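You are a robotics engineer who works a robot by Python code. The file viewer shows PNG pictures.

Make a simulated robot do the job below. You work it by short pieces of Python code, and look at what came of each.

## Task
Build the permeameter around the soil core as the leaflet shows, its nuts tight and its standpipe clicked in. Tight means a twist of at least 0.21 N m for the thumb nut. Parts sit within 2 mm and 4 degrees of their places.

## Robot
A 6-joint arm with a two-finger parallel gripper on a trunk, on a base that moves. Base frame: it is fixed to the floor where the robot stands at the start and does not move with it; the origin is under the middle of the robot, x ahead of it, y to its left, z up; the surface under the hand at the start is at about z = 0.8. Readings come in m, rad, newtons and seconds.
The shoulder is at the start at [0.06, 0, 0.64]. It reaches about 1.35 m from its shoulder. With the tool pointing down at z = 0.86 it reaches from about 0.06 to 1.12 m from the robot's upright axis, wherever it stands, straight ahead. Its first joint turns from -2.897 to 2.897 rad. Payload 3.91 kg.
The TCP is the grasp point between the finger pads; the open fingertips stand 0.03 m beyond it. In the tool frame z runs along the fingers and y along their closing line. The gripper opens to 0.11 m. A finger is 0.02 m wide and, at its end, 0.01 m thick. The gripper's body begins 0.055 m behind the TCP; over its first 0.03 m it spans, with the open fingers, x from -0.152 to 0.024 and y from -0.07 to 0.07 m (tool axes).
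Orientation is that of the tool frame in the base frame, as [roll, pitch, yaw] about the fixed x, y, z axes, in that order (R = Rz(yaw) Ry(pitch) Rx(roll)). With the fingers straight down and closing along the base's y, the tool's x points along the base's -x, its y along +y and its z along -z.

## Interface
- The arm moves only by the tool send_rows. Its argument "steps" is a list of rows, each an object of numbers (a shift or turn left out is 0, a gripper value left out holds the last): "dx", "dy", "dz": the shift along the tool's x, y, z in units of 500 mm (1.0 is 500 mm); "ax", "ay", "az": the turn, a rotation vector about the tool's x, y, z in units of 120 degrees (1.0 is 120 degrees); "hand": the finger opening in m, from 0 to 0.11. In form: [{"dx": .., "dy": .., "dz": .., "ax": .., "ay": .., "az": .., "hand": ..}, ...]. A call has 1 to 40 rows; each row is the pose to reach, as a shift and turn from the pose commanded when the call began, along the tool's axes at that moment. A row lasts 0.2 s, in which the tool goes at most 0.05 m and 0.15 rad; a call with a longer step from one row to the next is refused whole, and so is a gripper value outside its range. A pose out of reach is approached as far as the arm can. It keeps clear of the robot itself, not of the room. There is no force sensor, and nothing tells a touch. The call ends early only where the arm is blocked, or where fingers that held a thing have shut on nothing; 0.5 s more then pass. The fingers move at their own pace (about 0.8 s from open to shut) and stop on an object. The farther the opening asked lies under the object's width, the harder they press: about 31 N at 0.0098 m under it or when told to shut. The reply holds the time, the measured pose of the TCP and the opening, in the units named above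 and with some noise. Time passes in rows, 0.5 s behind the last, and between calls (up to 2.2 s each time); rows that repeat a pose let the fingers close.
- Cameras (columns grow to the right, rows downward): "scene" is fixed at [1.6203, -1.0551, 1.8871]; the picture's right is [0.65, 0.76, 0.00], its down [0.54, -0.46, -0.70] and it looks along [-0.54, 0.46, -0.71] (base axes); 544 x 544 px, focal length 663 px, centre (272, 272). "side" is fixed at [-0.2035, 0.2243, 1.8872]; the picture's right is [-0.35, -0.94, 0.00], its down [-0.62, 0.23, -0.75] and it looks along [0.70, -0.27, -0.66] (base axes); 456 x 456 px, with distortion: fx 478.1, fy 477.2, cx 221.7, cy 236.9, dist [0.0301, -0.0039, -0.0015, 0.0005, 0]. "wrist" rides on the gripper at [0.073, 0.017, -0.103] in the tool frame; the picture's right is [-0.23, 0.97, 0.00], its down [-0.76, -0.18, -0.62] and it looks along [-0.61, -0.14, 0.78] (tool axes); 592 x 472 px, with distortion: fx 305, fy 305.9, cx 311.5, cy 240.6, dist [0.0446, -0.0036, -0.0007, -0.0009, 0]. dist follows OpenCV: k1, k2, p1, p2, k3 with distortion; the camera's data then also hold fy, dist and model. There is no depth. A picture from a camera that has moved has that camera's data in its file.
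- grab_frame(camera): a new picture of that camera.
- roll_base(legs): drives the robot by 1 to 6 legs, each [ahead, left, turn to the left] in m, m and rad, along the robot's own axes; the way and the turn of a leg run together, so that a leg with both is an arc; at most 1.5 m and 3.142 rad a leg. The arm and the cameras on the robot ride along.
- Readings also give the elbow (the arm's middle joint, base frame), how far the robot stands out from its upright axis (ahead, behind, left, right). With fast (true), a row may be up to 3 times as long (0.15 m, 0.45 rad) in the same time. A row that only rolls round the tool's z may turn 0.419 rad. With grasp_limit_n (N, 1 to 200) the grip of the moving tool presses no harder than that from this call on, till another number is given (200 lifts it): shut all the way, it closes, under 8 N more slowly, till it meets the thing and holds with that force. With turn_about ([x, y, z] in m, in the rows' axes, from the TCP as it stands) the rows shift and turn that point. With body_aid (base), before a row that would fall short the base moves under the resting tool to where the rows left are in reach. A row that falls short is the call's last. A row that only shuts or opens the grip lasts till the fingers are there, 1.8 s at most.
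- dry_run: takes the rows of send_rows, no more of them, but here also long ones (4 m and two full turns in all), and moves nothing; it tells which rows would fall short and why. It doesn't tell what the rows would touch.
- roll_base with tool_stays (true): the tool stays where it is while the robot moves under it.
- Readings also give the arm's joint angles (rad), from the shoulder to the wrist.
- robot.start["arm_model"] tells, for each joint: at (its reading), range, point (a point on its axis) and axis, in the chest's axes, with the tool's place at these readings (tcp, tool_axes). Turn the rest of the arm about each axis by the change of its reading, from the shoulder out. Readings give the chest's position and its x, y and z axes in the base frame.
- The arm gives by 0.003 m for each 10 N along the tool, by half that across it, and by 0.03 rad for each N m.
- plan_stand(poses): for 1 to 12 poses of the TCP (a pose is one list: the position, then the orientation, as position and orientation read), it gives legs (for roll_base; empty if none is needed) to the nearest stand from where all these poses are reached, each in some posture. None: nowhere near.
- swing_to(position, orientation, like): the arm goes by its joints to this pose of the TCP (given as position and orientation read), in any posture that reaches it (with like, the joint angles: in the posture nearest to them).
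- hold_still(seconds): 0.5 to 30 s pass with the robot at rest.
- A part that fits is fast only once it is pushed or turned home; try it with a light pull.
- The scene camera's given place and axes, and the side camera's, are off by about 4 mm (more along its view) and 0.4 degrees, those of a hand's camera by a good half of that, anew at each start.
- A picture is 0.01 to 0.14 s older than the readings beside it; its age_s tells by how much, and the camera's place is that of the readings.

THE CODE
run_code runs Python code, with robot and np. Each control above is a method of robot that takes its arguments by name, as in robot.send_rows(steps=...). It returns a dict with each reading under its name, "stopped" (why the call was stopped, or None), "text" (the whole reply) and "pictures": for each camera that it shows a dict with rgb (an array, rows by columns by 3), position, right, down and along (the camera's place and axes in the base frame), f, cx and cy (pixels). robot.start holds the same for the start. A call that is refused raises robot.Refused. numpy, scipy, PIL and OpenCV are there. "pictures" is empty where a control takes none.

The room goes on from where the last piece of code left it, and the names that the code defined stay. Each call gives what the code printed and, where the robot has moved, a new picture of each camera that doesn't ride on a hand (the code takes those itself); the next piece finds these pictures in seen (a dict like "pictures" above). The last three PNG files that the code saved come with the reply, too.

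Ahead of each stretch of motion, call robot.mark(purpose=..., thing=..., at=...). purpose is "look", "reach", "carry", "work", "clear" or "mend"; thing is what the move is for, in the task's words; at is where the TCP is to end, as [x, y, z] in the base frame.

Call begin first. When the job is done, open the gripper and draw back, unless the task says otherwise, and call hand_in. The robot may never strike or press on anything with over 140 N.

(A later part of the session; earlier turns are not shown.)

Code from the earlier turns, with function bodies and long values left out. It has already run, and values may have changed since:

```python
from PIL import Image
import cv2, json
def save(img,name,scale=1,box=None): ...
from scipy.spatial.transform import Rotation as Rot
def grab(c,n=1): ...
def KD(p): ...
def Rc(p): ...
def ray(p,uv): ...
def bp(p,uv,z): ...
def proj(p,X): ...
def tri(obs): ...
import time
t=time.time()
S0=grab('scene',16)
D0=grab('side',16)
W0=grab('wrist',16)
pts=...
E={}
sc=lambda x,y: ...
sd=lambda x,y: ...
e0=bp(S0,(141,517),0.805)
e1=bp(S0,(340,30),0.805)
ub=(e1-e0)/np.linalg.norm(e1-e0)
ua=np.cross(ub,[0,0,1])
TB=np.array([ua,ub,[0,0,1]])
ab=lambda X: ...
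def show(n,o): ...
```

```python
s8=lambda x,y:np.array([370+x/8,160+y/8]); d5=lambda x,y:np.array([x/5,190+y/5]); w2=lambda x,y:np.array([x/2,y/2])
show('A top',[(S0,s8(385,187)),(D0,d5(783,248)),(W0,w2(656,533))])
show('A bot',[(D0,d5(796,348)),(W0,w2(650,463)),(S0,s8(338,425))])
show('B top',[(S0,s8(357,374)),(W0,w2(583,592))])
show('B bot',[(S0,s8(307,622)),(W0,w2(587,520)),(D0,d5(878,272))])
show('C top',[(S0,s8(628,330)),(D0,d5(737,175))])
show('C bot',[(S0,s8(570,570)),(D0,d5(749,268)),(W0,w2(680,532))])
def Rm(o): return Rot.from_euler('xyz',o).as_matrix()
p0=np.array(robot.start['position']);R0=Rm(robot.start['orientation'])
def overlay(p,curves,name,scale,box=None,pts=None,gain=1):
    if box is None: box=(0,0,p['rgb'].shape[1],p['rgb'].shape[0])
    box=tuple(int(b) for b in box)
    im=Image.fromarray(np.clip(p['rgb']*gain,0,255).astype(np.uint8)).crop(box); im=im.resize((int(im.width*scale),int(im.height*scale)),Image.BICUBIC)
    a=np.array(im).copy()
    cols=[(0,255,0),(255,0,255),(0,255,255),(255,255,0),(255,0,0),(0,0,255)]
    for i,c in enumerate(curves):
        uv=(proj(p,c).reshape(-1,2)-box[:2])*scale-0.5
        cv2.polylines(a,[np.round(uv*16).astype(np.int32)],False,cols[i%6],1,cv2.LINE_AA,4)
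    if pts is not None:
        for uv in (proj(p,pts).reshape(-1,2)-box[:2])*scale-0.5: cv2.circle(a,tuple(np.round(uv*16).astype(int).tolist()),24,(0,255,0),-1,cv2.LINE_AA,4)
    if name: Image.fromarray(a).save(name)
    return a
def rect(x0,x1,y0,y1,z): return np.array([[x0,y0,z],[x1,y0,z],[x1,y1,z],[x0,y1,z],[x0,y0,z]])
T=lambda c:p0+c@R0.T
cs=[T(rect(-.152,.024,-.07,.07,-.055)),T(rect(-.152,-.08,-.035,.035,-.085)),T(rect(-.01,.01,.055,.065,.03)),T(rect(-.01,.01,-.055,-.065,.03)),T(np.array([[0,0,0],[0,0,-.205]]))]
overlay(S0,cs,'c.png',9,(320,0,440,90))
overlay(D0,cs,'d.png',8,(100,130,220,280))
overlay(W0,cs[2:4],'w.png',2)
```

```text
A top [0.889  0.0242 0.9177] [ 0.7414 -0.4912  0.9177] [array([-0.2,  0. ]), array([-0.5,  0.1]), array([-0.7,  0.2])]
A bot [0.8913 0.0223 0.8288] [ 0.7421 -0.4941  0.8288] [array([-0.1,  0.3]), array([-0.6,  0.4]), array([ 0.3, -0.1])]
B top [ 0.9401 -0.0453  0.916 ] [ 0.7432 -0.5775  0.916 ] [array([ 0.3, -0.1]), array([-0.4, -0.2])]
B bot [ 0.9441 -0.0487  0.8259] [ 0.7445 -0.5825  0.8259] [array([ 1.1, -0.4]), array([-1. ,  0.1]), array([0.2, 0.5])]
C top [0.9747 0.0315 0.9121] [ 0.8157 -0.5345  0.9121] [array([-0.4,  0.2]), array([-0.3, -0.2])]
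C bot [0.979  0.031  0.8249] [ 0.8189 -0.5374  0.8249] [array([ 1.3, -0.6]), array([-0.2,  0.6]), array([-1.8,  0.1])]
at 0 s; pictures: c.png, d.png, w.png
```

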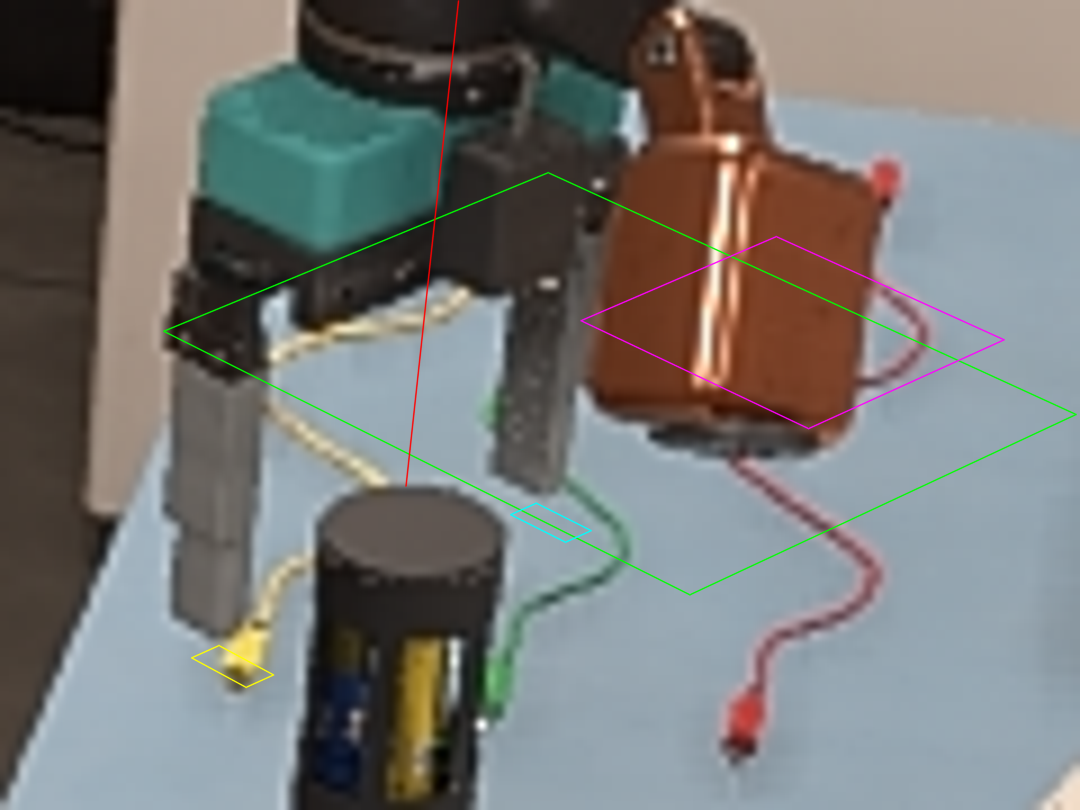

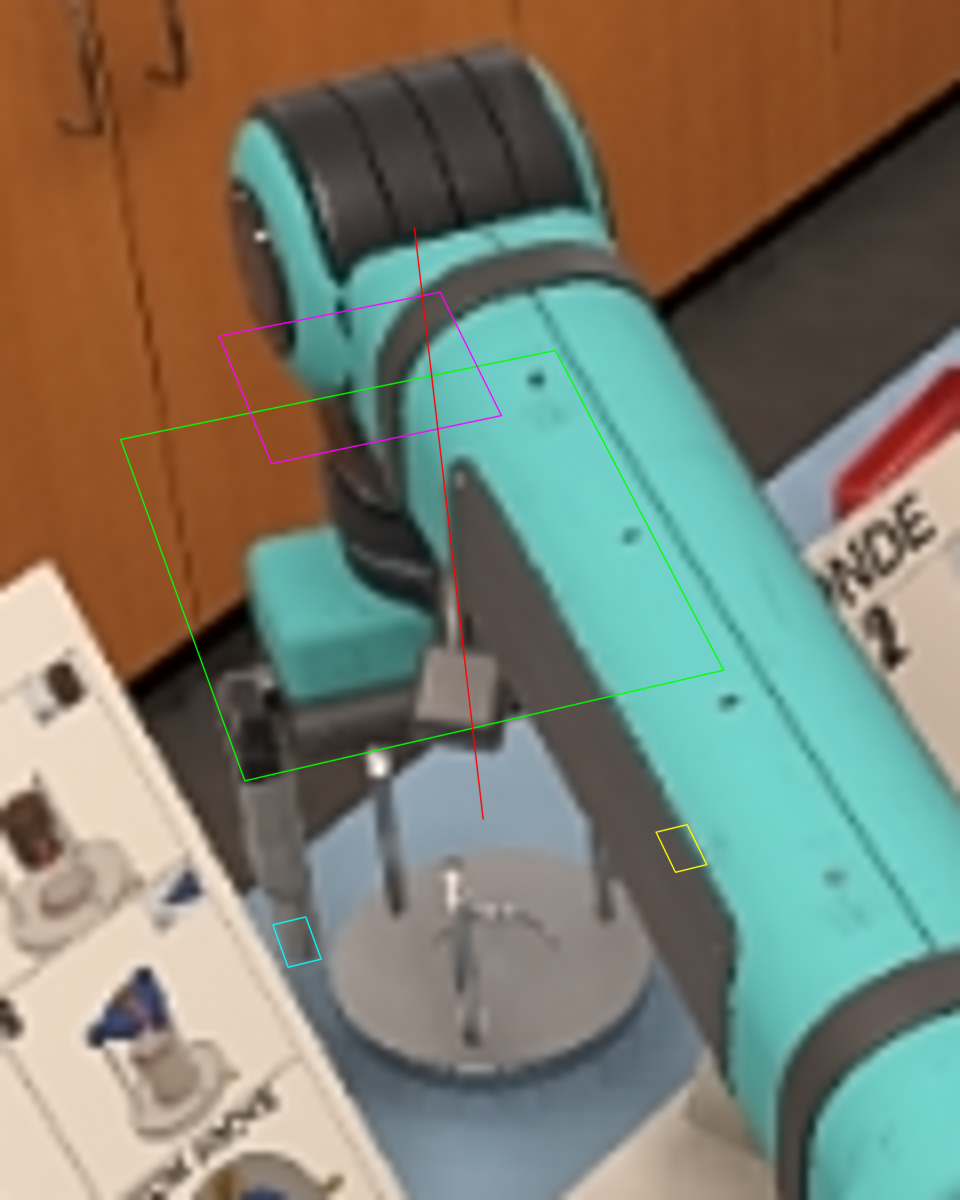

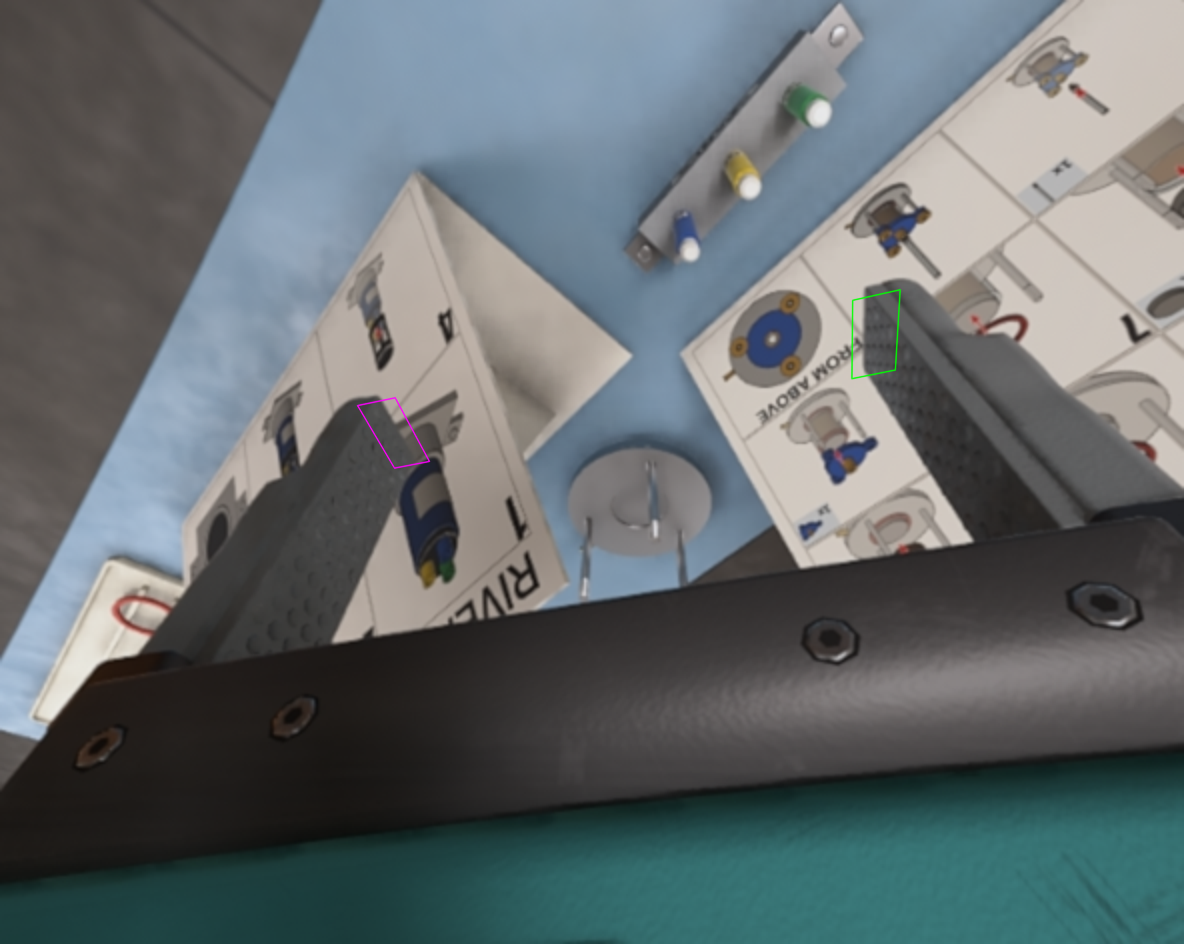

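```python
def toolcam(p,pos,R):
    q=dict(p);q['position']=(p['position']-pos)@R
    for k in('right','down','along'):q[k]=p[k]@R
    return q
r=robot.grab_frame(camera='wrist');print({k:v for k,v in r.items() if k!='pictures'})
for i in range(3):
    p=robot.grab_frame(camera='wrist')['pictures']['wrist'];print(repr(p['position'].tolist()),p['along'].tolist())
WT=toolcam(W0,p0,R0);print({k:v for k,v in WT.items() if k!='rgb'})
for n,uv in [('rail edge',(300,300)),('rail edge',(150,324)),('rail edge',(500,269)),('teal',(300,406)),('teal',(100,429)),('bolt',(415.5,319.5)),('bolt',(147,358.5))]:
    print(n,[bp(WT,uv,z) for z in(-.055,-.06,-.065,-.07,-.08)])
for uv in [(864/2,290/2),(864/2,361/2),(380/2,397/2),(412/2,455/2)]:
    print(uv,[bp(WT,uv,z) for z in(.02,.025,.03)])
save(np.clip(W0['rgb']*1.6,0,255),'w.png',5,(400,120,592,330))
save(np.clip(W0['rgb']*1.6,0,255),'w2.png',5,(20,180,230,400))
```

```text
{'stopped': None, 'text': 'taken', 'taken': ''}
[0.5815, 0.0725, 1.2458] [0.6066, -0.1424, -0.7822]
[0.5815, 0.0725, 1.2458] [0.6066, -0.1424, -0.7822]
[0.5815, 0.0725, 1.2458] [0.6066, -0.1424, -0.7822]
{'position': array([ 0.0738,  0.0172, -0.1016]), 'right': array([-0.2249,  0.9744, -0.0015]), 'down': array([-0.7624, -0.1768, -0.6225]), 'along': array([-0.607 , -0.1388,  0.7826]), 'f': 305.0, 'cx': 311.5, 'cy': 240.6, 'fy': 305.9, 'dist': array([ 0.0446, -0.0036, -0.0007, -0.0009,  0.    ]), 'model': 'radial', 'age_s': 0.085}
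rail edge [array([ 0.0213,  0.0025, -0.055 ]), array([ 0.0269,  0.004 , -0.06  ]), array([ 0.0325,  0.0056, -0.065 ]), array([ 0.0382,  0.0072, -0.07  ]), array([ 0.0494,  0.0104, -0.08  ])]
rail edge [array([ 0.0213, -0.0353, -0.055 ]), array([ 0.0269, -0.0297, -0.06  ]), array([ 0.0325, -0.024 , -0.065 ]), array([ 0.0382, -0.0184, -0.07  ]), array([ 0.0494, -0.0071, -0.08  ])]
rail edge [array([ 0.0215,  0.0455, -0.055 ]), array([ 0.0271,  0.0424, -0.06  ]), array([ 0.0327,  0.0394, -0.065 ]), array([ 0.0383,  0.0364, -0.07  ]), array([ 0.0495,  0.0303, -0.08  ])]
teal [array([-0.0305, -0.0107, -0.055 ]), array([-0.0193, -0.0077, -0.06  ]), array([-0.0081, -0.0047, -0.065 ]), array([ 0.0031, -0.0017, -0.07  ]), array([ 0.0254,  0.0043, -0.08  ])]
teal [array([-0.0292, -0.0842, -0.055 ]), array([-0.0181, -0.0733, -0.06  ]), array([-0.0071, -0.0625, -0.065 ]), array([ 0.004 , -0.0516, -0.07  ]), array([ 0.026 , -0.0298, -0.08  ])]
bolt [array([ 0.008 ,  0.0282, -0.055 ]), array([ 0.0151,  0.027 , -0.06  ]), array([ 0.0221,  0.0258, -0.065 ]), array([ 0.0292,  0.0247, -0.07  ]), array([ 0.0433,  0.0223, -0.08  ])]
bolt [array([ 0.0077, -0.0442, -0.055 ]), array([ 0.0148, -0.0376, -0.06  ]), array([ 0.0219, -0.031 , -0.065 ]), array([ 0.029 , -0.0244, -0.07  ]), array([ 0.0432, -0.0113, -0.08  ])]
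(432.0, 145.0) [array([0.0165, 0.0543, 0.02  ]), array([0.0142, 0.0558, 0.025 ]), array([0.0118, 0.0574, 0.03  ])]
(432.0, 180.5) [array([0.0002, 0.0546, 0.02  ]), array([-0.0028,  0.0562,  0.025 ]), array([-0.0058,  0.0577,  0.03  ])]
(190.0, 198.5) [array([ 0.0158, -0.0527,  0.02  ]), array([ 0.0134, -0.0556,  0.025 ]), array([ 0.011 , -0.0585,  0.03  ])]
(206.0, 227.5) [array([-0.0009, -0.0528,  0.02  ]), array([-0.0039, -0.0557,  0.025 ]), array([-0.007 , -0.0586,  0.03  ])]
at 0 s; pictures: w.png, w2.png
```

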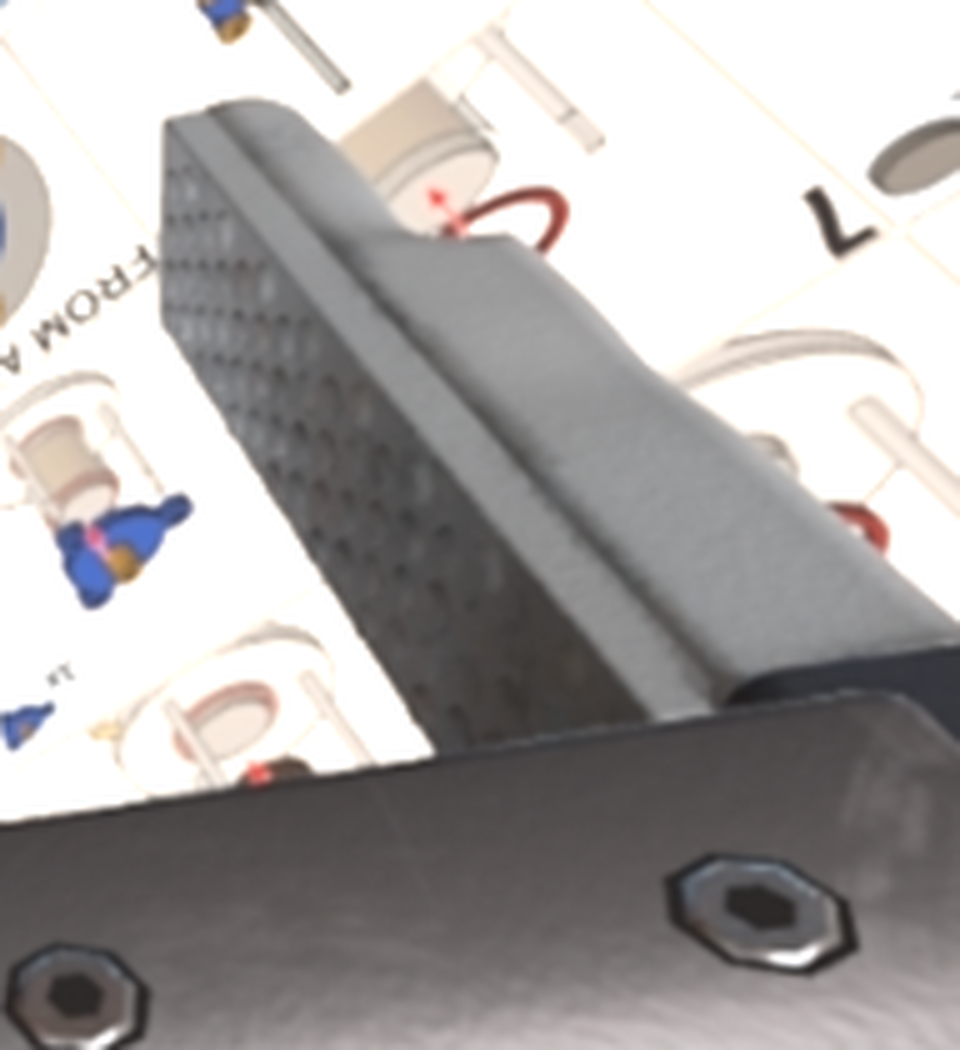

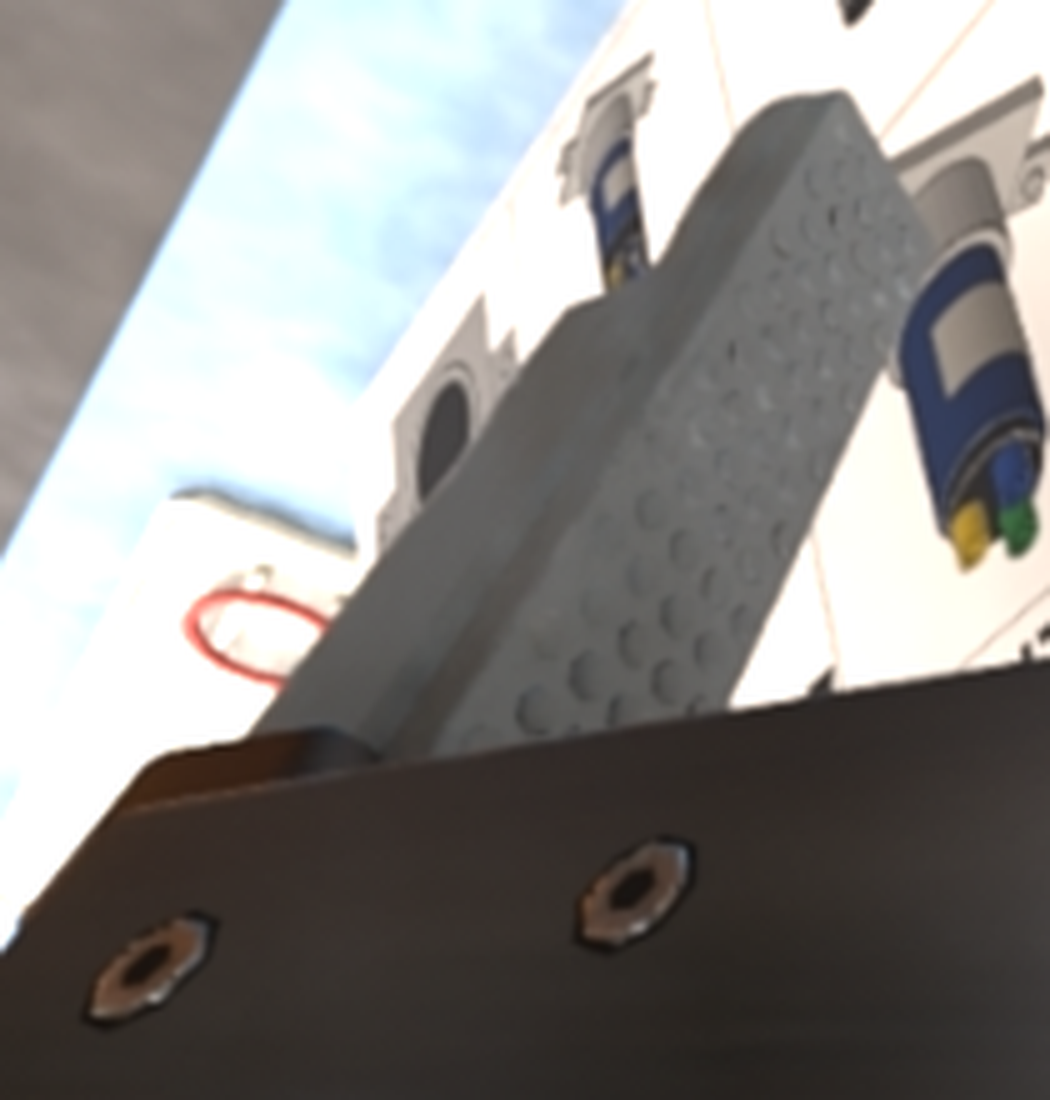

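```python
VIEWS=[dict(name='start',img=W0,pos=p0,R=R0,width=0.1099,stand=0)]
LAST=robot.start
STAND=0
def rep(r):
    global LAST
    LAST=r
    print('t',r['time_s'],'stopped',r['stopped'],'pos',np.array(r['position']),'ab',ab(r['position']),'ori',r['orientation'],'w',r['width'],'\n  q',r['joint angles'],'base',r['robot x, y, heading'])
def view(name,n=4):
    p=grab('wrist',n)
    v=dict(name=name,img=p,pos=np.array(LAST['position']),R=Rm(LAST['orientation']),width=LAST['width'],stand=STAND,r={k:x for k,x in LAST.items() if k!='pictures'})
    if 'CP' in globals(): v['cp']=CP.copy();v['cR']=CR.copy()
    VIEWS.append(v);return v
th=np.radians(22)
robot.mark(purpose='reach',thing='far side of the bench, for the permeameter parts',at=(Rot.from_euler('z',th).as_matrix()@p0).tolist())
r=robot.roll_base(legs=[[0,0,float(th)]]);rep(r);print(r['text']);STAND+=1
v=view('leaflet',10)
save(v['img']['rgb'][::-1,::-1],'w.png',2.6,(60,130,592,472))
```

```text
t 1.7 stopped None pos [0.584  0.3022 1.1439] ab [ 0.6516 -0.0884  1.1439] ori [-3.14, 0.0, -2.751] w 0.1099 
  q [-0.093, 0.019, 0.0, 1.417, -0.002, 1.703, 0.094] base [0.0059, 0.0011, 0.394]
time_s: 1.7
position: [0.584, 0.3022, 1.1439]
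orientation: [-3.14, 0.0, -2.751]
width: 0.1099
joint angles: [-0.093, 0.019, 0.0, 1.417, -0.002, 1.703, 0.094]
elbow: [0.1051, 0.0485, 1.2327]
robot x, y, heading: [0.0059, 0.0011, 0.394]
stands out: [0.809, 0.305, 0.305, 0.305]
chest position: [0.0577, 0.0242, 0.639]
chest axes: [[0.9238, 0.3828, -0.0031], [-0.3828, 0.9238, -0.0001], [0.0028, 0.0013, 1.0]]
at 2 s; pictures: scene, side, w.png
```

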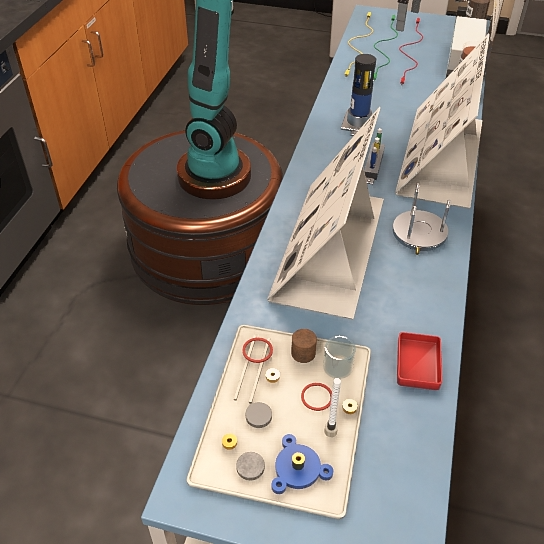

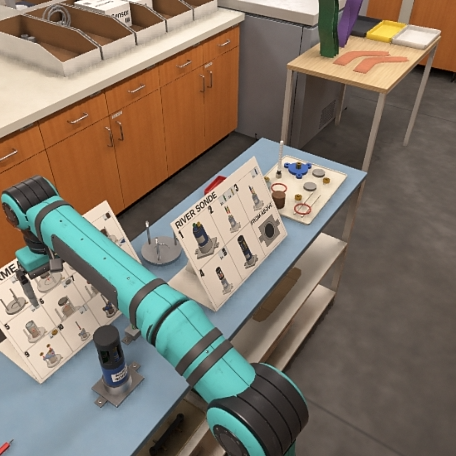

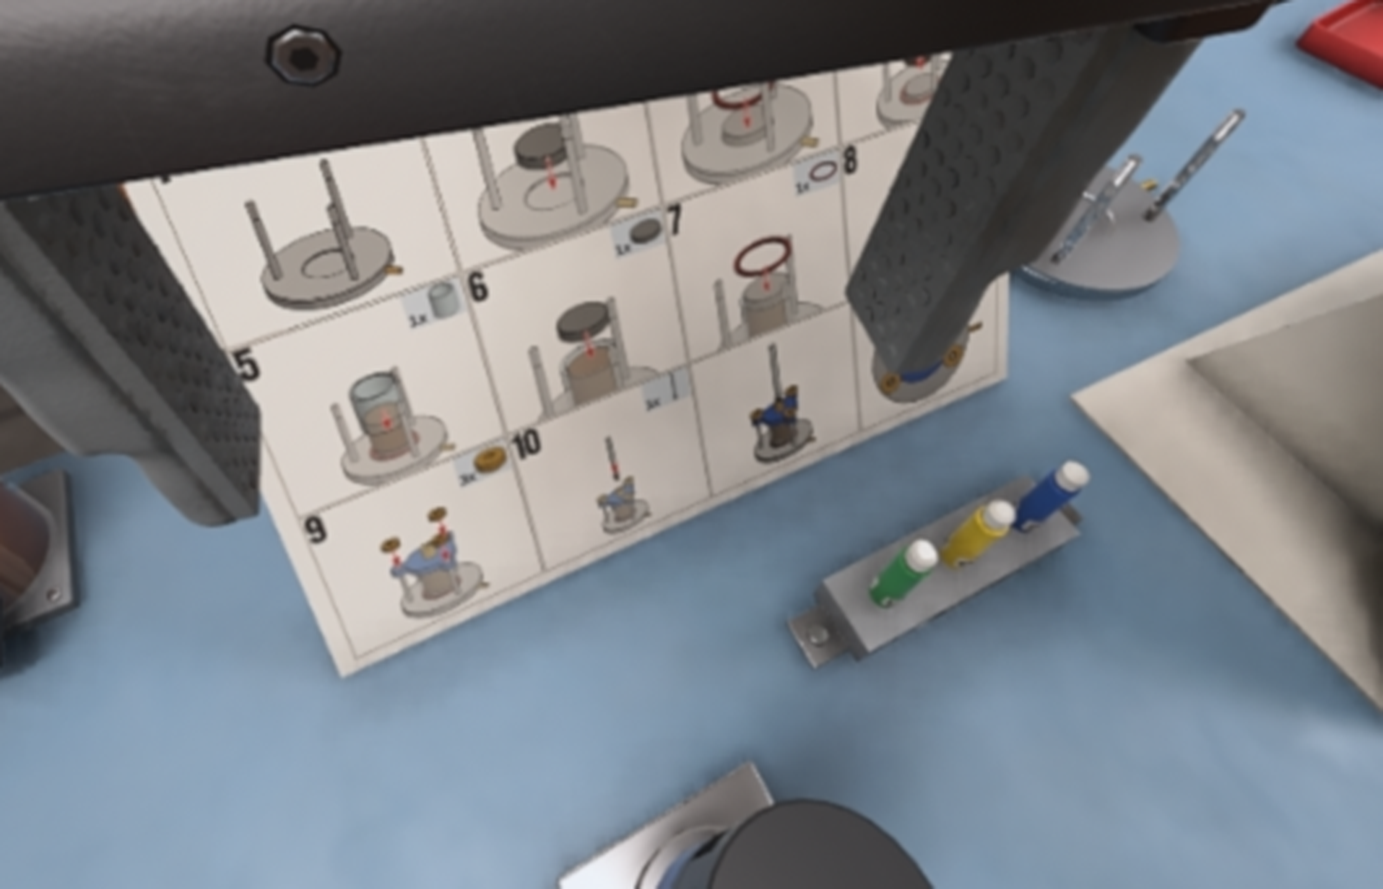

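```python
im=v['img']['rgb'][::-1,::-1]
sh=np.clip(im+1.2*(im-cv2.GaussianBlur(im,(0,0),1.0)),0,255)
save(sh,'w.png',7,(230,145,430,300))
save(sh,'w2.png',7,(180,245,390,380))
D1=grab('side',10);S1=grab('scene',10)
save(D1['rgb'],'d.png',12,(125,205,200,280))
```

```text
at 2 s; pictures: w.png, w2.png, d.png
```

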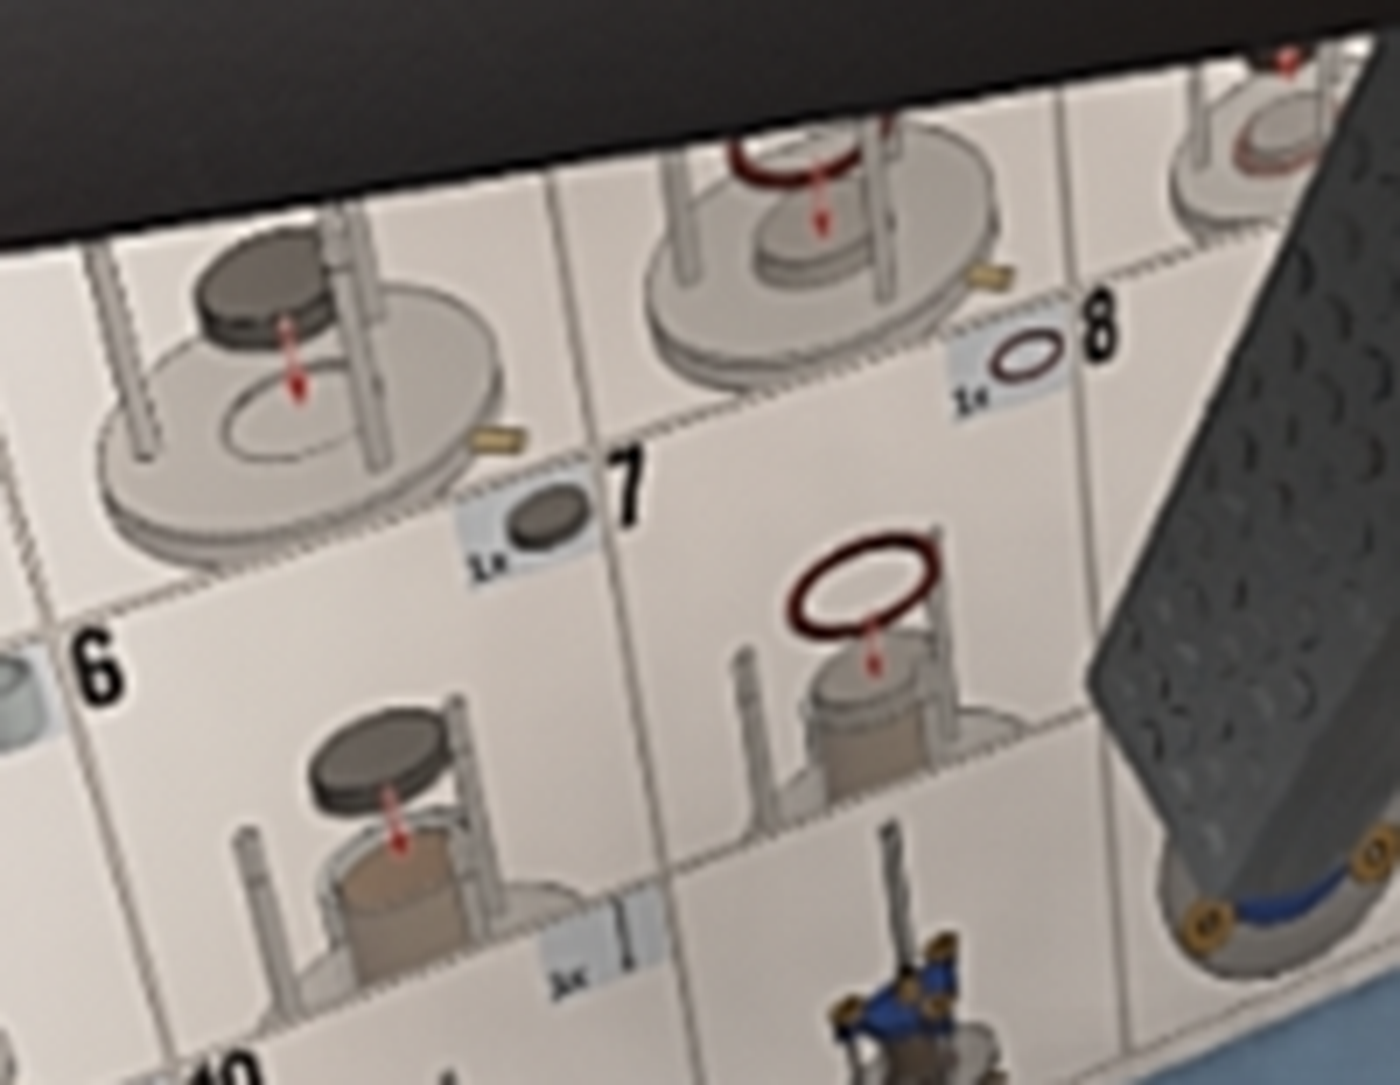

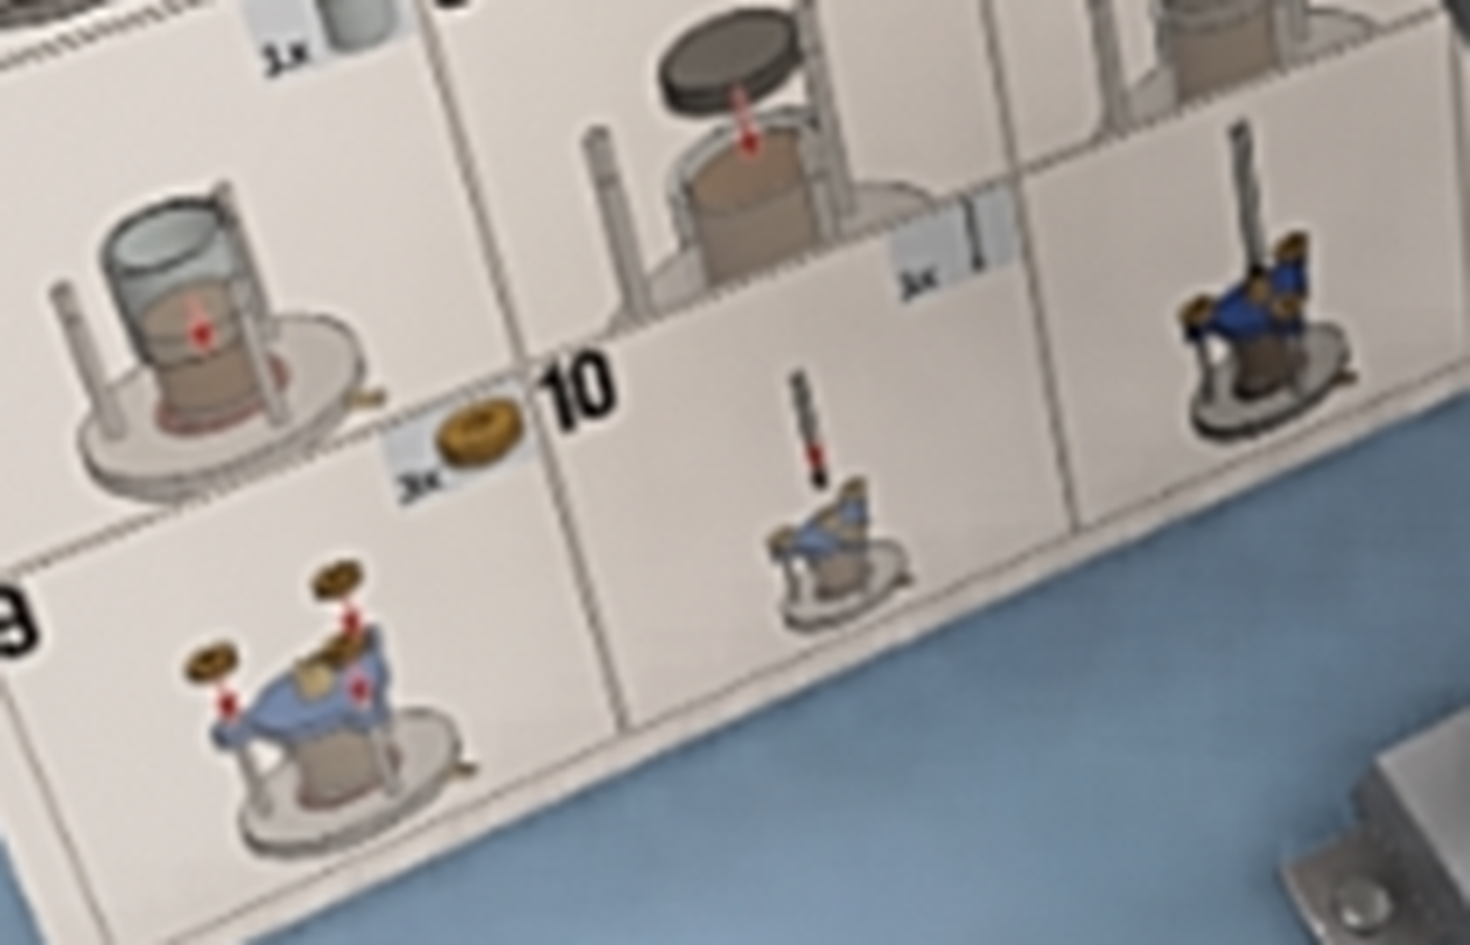

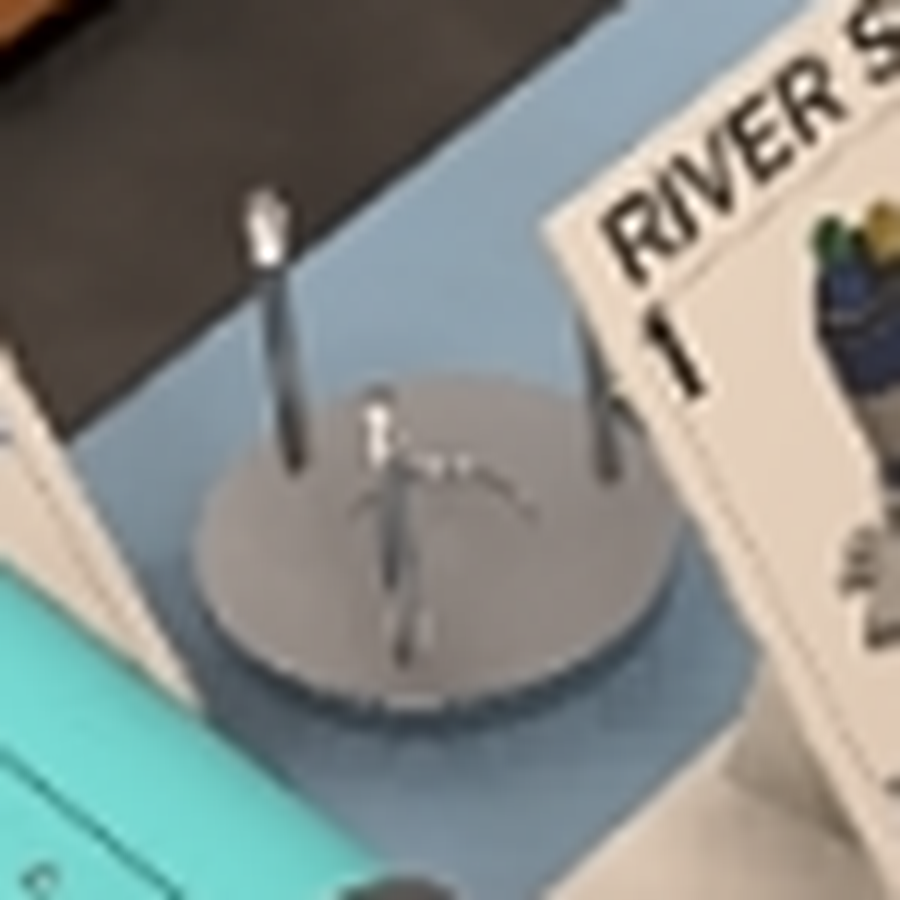

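```python
def basepose(r=None):
    r=r or LAST
    x=np.array(r['chest axes'][0]);h=np.arctan2(x[1],x[0])
    return np.array(r['chest position'][:2])-0.062*np.array([np.cos(h),np.sin(h)]),h
xyz=lambda a,b,z=0:np.array([a,b,z])@TB
def leg_to(a,b,dth,frm=None):
    p,h=frm or basepose()
    d=xyz(a,b)[:2]-p
    d=np.array([[np.cos(h),np.sin(h)],[-np.sin(h),np.cos(h)]])@d
    if abs(dth)>1e-6:
        V=np.array([[np.sin(dth),-(1-np.cos(dth))],[1-np.cos(dth),np.sin(dth)]])/dth
        d=np.linalg.solve(V,d)
    return [float(d[0]),float(d[1]),float(dth)]
l=leg_to(-0.03,-1.372,0);print(l)
robot.mark(purpose='reach',thing='far side of the bench, for the permeameter parts',at=xyz(0.62,-1.46,1.144).tolist())
r=robot.roll_base(legs=[l]);rep(r);STAND+=1
print(ab(np.r_[basepose()[0],0]),np.degrees(basepose()[1])-35.09,ab(np.r_[r['robot x, y, heading'][:2],0]))
v=view('drive1',4)
save(v['img']['rgb'][::-1,::-1],'w.png',2,(0,130,592,472))
```

```text
[0.2690085120793379, -1.3458582631340177, 0.0]
t 8.5 stopped None pos [ 1.3394 -0.8142  1.1441] ab [ 0.6279 -1.4362  1.1441] ori [-3.14, 0.0, -2.751] w 0.1099 
  q [-0.093, 0.019, 0.0, 1.417, -0.002, 1.703, 0.094] base [0.7554, -1.1136, 0.393]
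[-0.022  -1.3465  0.    ] -12.582085492560047 [-0.022  -1.3455  0.    ]
at 8 s; pictures: scene, side, w.png
```

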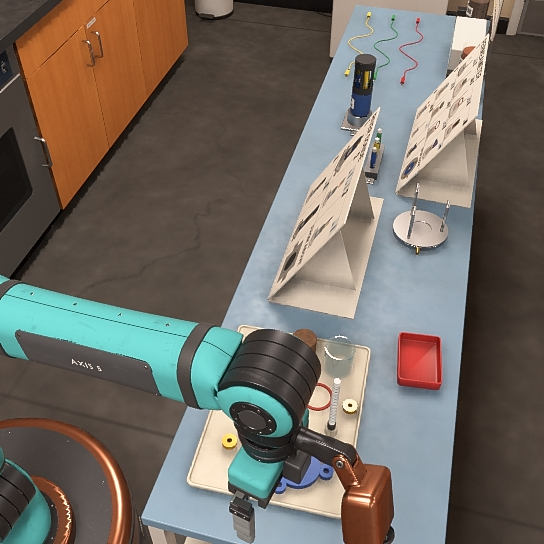

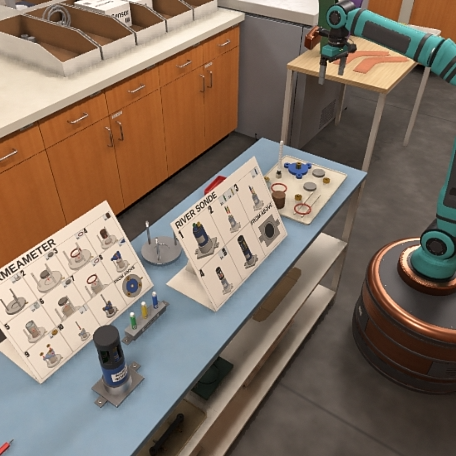

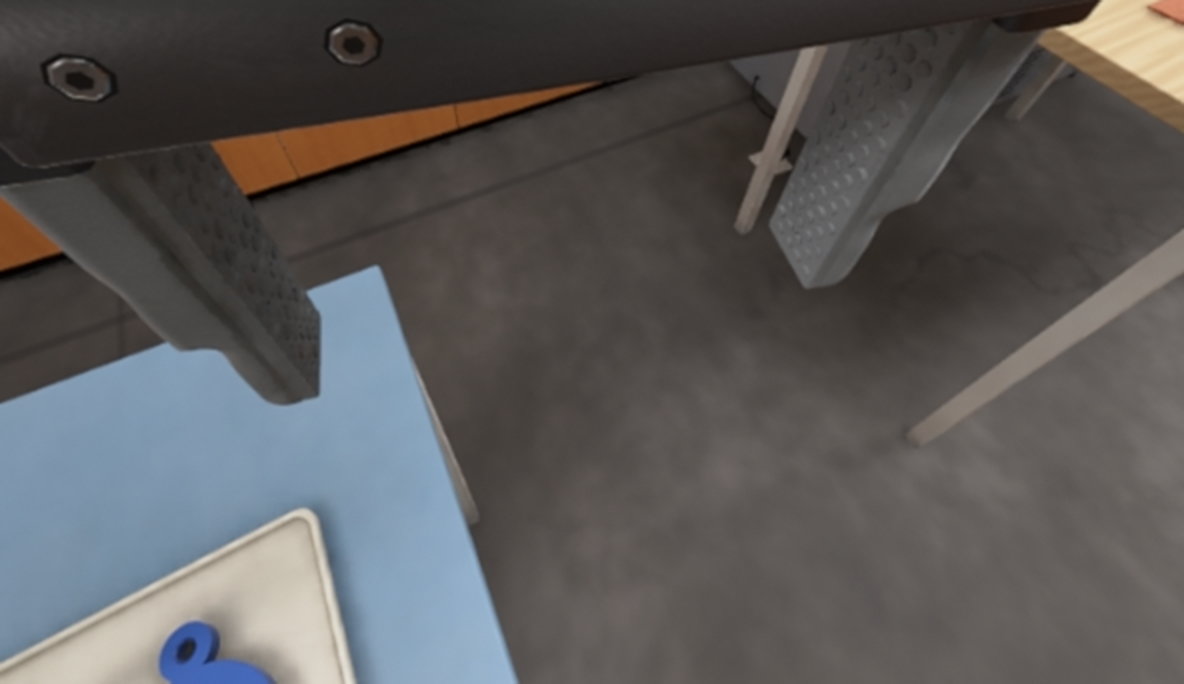

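```python
f=lambda x,y:(592-x/2,472-130-y/2)
for n,uv,z in [('leg',(912,437),0),('leg2',(740,230),0),('bench leg',(474,520),0),('corner',(379,265),0.805),('end',(516,680),0.805),('back',(0,404),0.805),('cab',(250,198),0),('cab',(600,87),0),('cab',(0,278),0)]:
    print(n,ab(bp(v['img'],f(*uv),z)))
show('far corner',[(v['img'],f(379,265)),(D0,(245+158/9,130+66/9))])
S2=grab('scene',8);D2=grab('side',8);v['S']=S2;v['D']=D2
T=lambda c:v['pos']+c@v['R'].T
cs=[T(rect(-.152,.024,-.07,.07,-.055)),T(rect(-.02,.02,-.06,.06,-.055)),T(rect(-.01,.01,.055,.065,.03)),T(rect(-.01,.01,-.055,-.065,.03)),T(np.array([[0,0,0],[0,0,-.205]]))]
overlay(S2,cs,'c.png',5,(200,400,420,544))
overlay(D2,cs,'d.png',10,(290,0,390,100))
```

```text
leg [ 0.6236 -2.2065  0.    ]
leg2 [ 1.1805 -2.2068  0.    ]
bench leg [ 0.8563 -1.3721  0.    ]
corner [ 0.8841 -1.3876  0.805 ]
end [ 0.5807 -1.3851  0.805 ]
back [ 0.8867 -1.1171  0.805 ]
cab [ 1.8192 -1.117   0.    ]
cab [ 1.8109 -2.1445  0.    ]
cab [ 1.8171 -0.5758  0.    ]
far corner [ 1.5221 -0.6264  0.8036] [ 0.8853 -1.3876  0.8036] [array([0. , 0.1]), array([0., 0.])]
at 8 s; pictures: c.png, d.png
```

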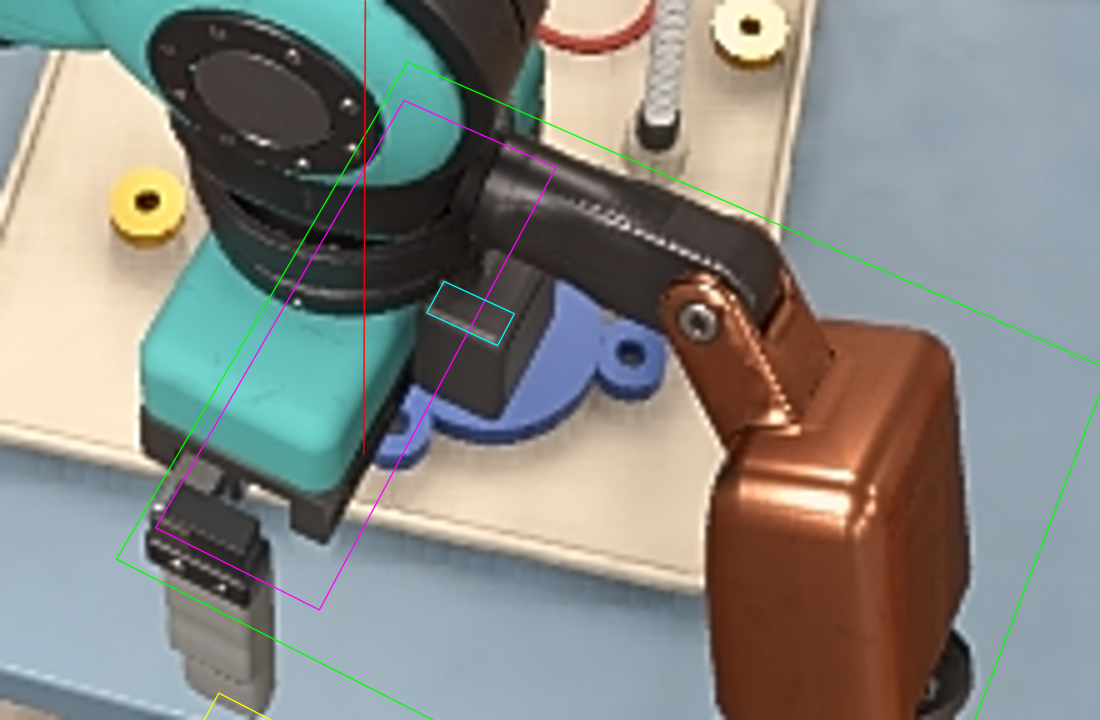

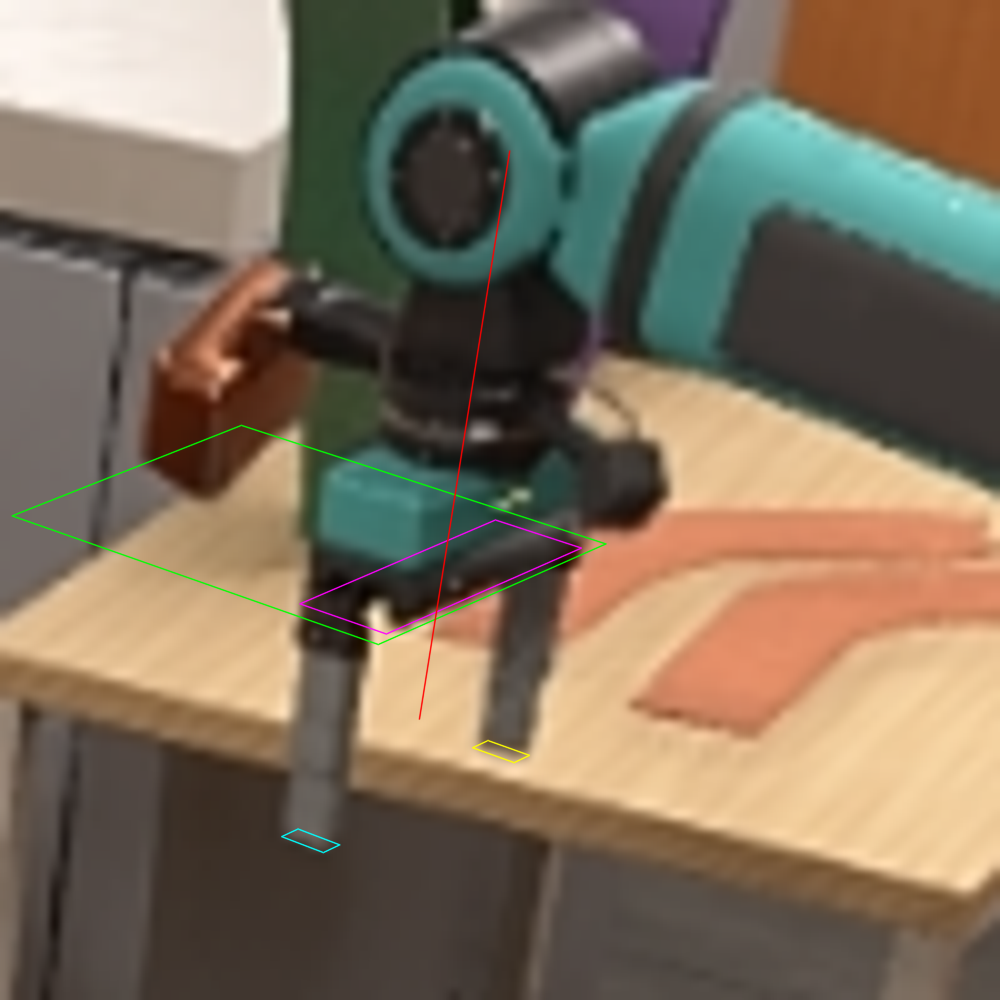

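```python
l1=leg_to(0.40,-1.79,np.pi/2)
h=basepose()[1]+np.pi/2
l2=leg_to(0.86,-1.79,0,(xyz(0.40,-1.79)[:2],h));print(l1,l2)
robot.mark(purpose='reach',thing='far side of the bench, for the permeameter parts',at=xyz(0.95,-1.14,1.144).tolist())
r=robot.roll_base(legs=[l1,l2]);rep(r);STAND+=1
print(ab(np.r_[basepose()[0],0]),np.degrees(basepose()[1])-35.09,ab(np.r_[r['robot x, y, heading'][:2],0]))
v=view('drive2',4)
save(v['img']['rgb'][::-1,::-1],'w.png',2,(0,130,592,472))
```

```text
[0.13159923192007605, -0.6671302749482433, 1.5707963267948966] [0.10019985804743606, -0.4489543277965742, 0.0]
t 15.2 stopped None pos [ 1.4154 -0.3801  1.1446] ab [ 0.9397 -1.1247  1.1446] ori [-3.138, 0.0, -1.162] w 0.1099 
  q [-0.093, 0.019, 0.0, 1.417, 0.0, 1.703, 0.094] base [1.7276, -0.9599, 1.982]
[ 0.8623 -1.7778  0.    ] 78.43209651945523 [ 0.8618 -1.7786  0.    ]
at 15 s; pictures: scene, side, w.png
```

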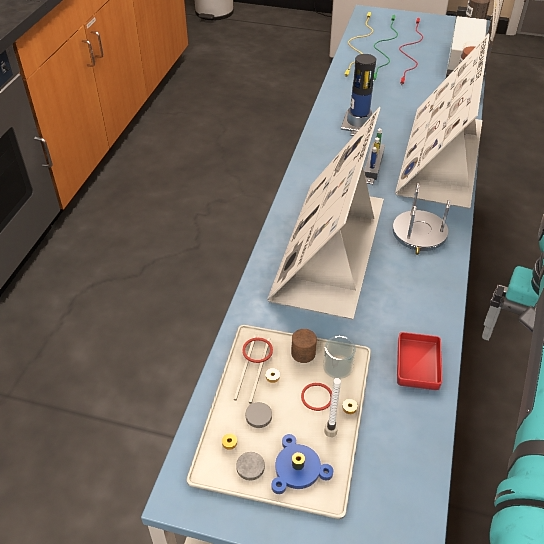

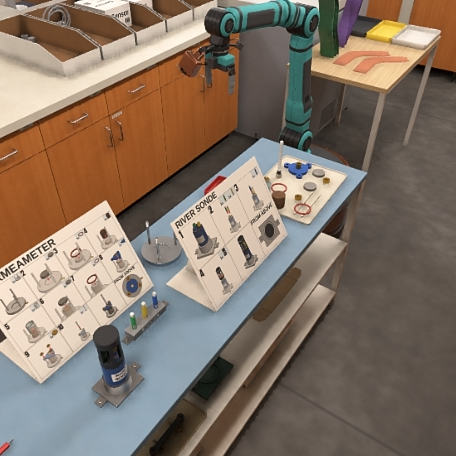

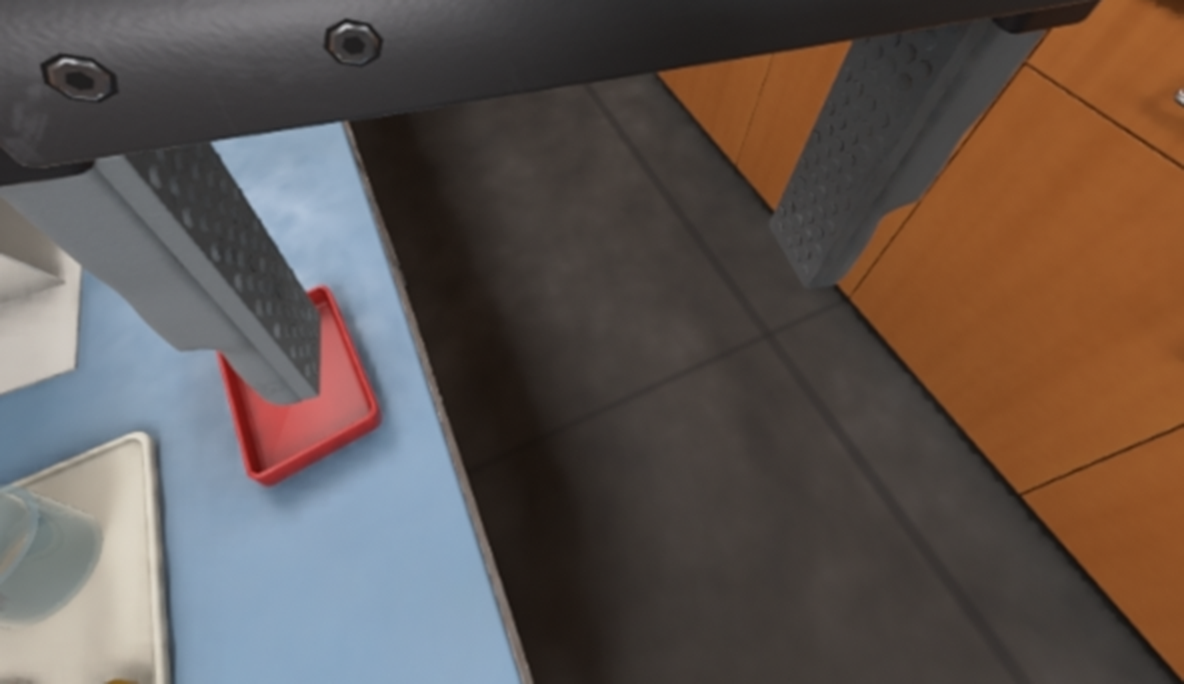

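```python
v['S']=grab('scene',6);v['D']=grab('side',6)
l1=leg_to(1.30,-1.35,np.pi/2);print(l1)
robot.mark(purpose='reach',thing='far side of the bench, for the permeameter parts',at=xyz(0.65,-1.27,1.144).tolist())
r=robot.roll_base(legs=[l1]);rep(r);STAND+=1
print(ab(np.r_[basepose()[0],0]),np.degrees(basepose()[1])-35.09,ab(np.r_[r['robot x, y, heading'][:2],0]))
v=view('drive3',6);v['S']=grab('scene',6);v['D']=grab('side',6)
save(v['img']['rgb'],'w.png',2.5,(0,0,592,342))
```

```text
[0.12869322145497378, -0.6675667517090826, 1.5707963267948966]
t 19.3 stopped None pos [ 1.2564 -0.6722  1.1438] ab [ 0.6416 -1.2723  1.1438] ori [-3.14, -0.001, 0.399] w 0.1099 
  q [-0.093, 0.019, 0.0, 1.417, -0.002, 1.703, 0.094] base [1.8401, -0.3668, -2.742]
[ 1.2938 -1.3556  0.    ] -192.0990455934852 [ 1.2948 -1.3579  0.    ]
at 19 s; pictures: scene, side, w.png
```

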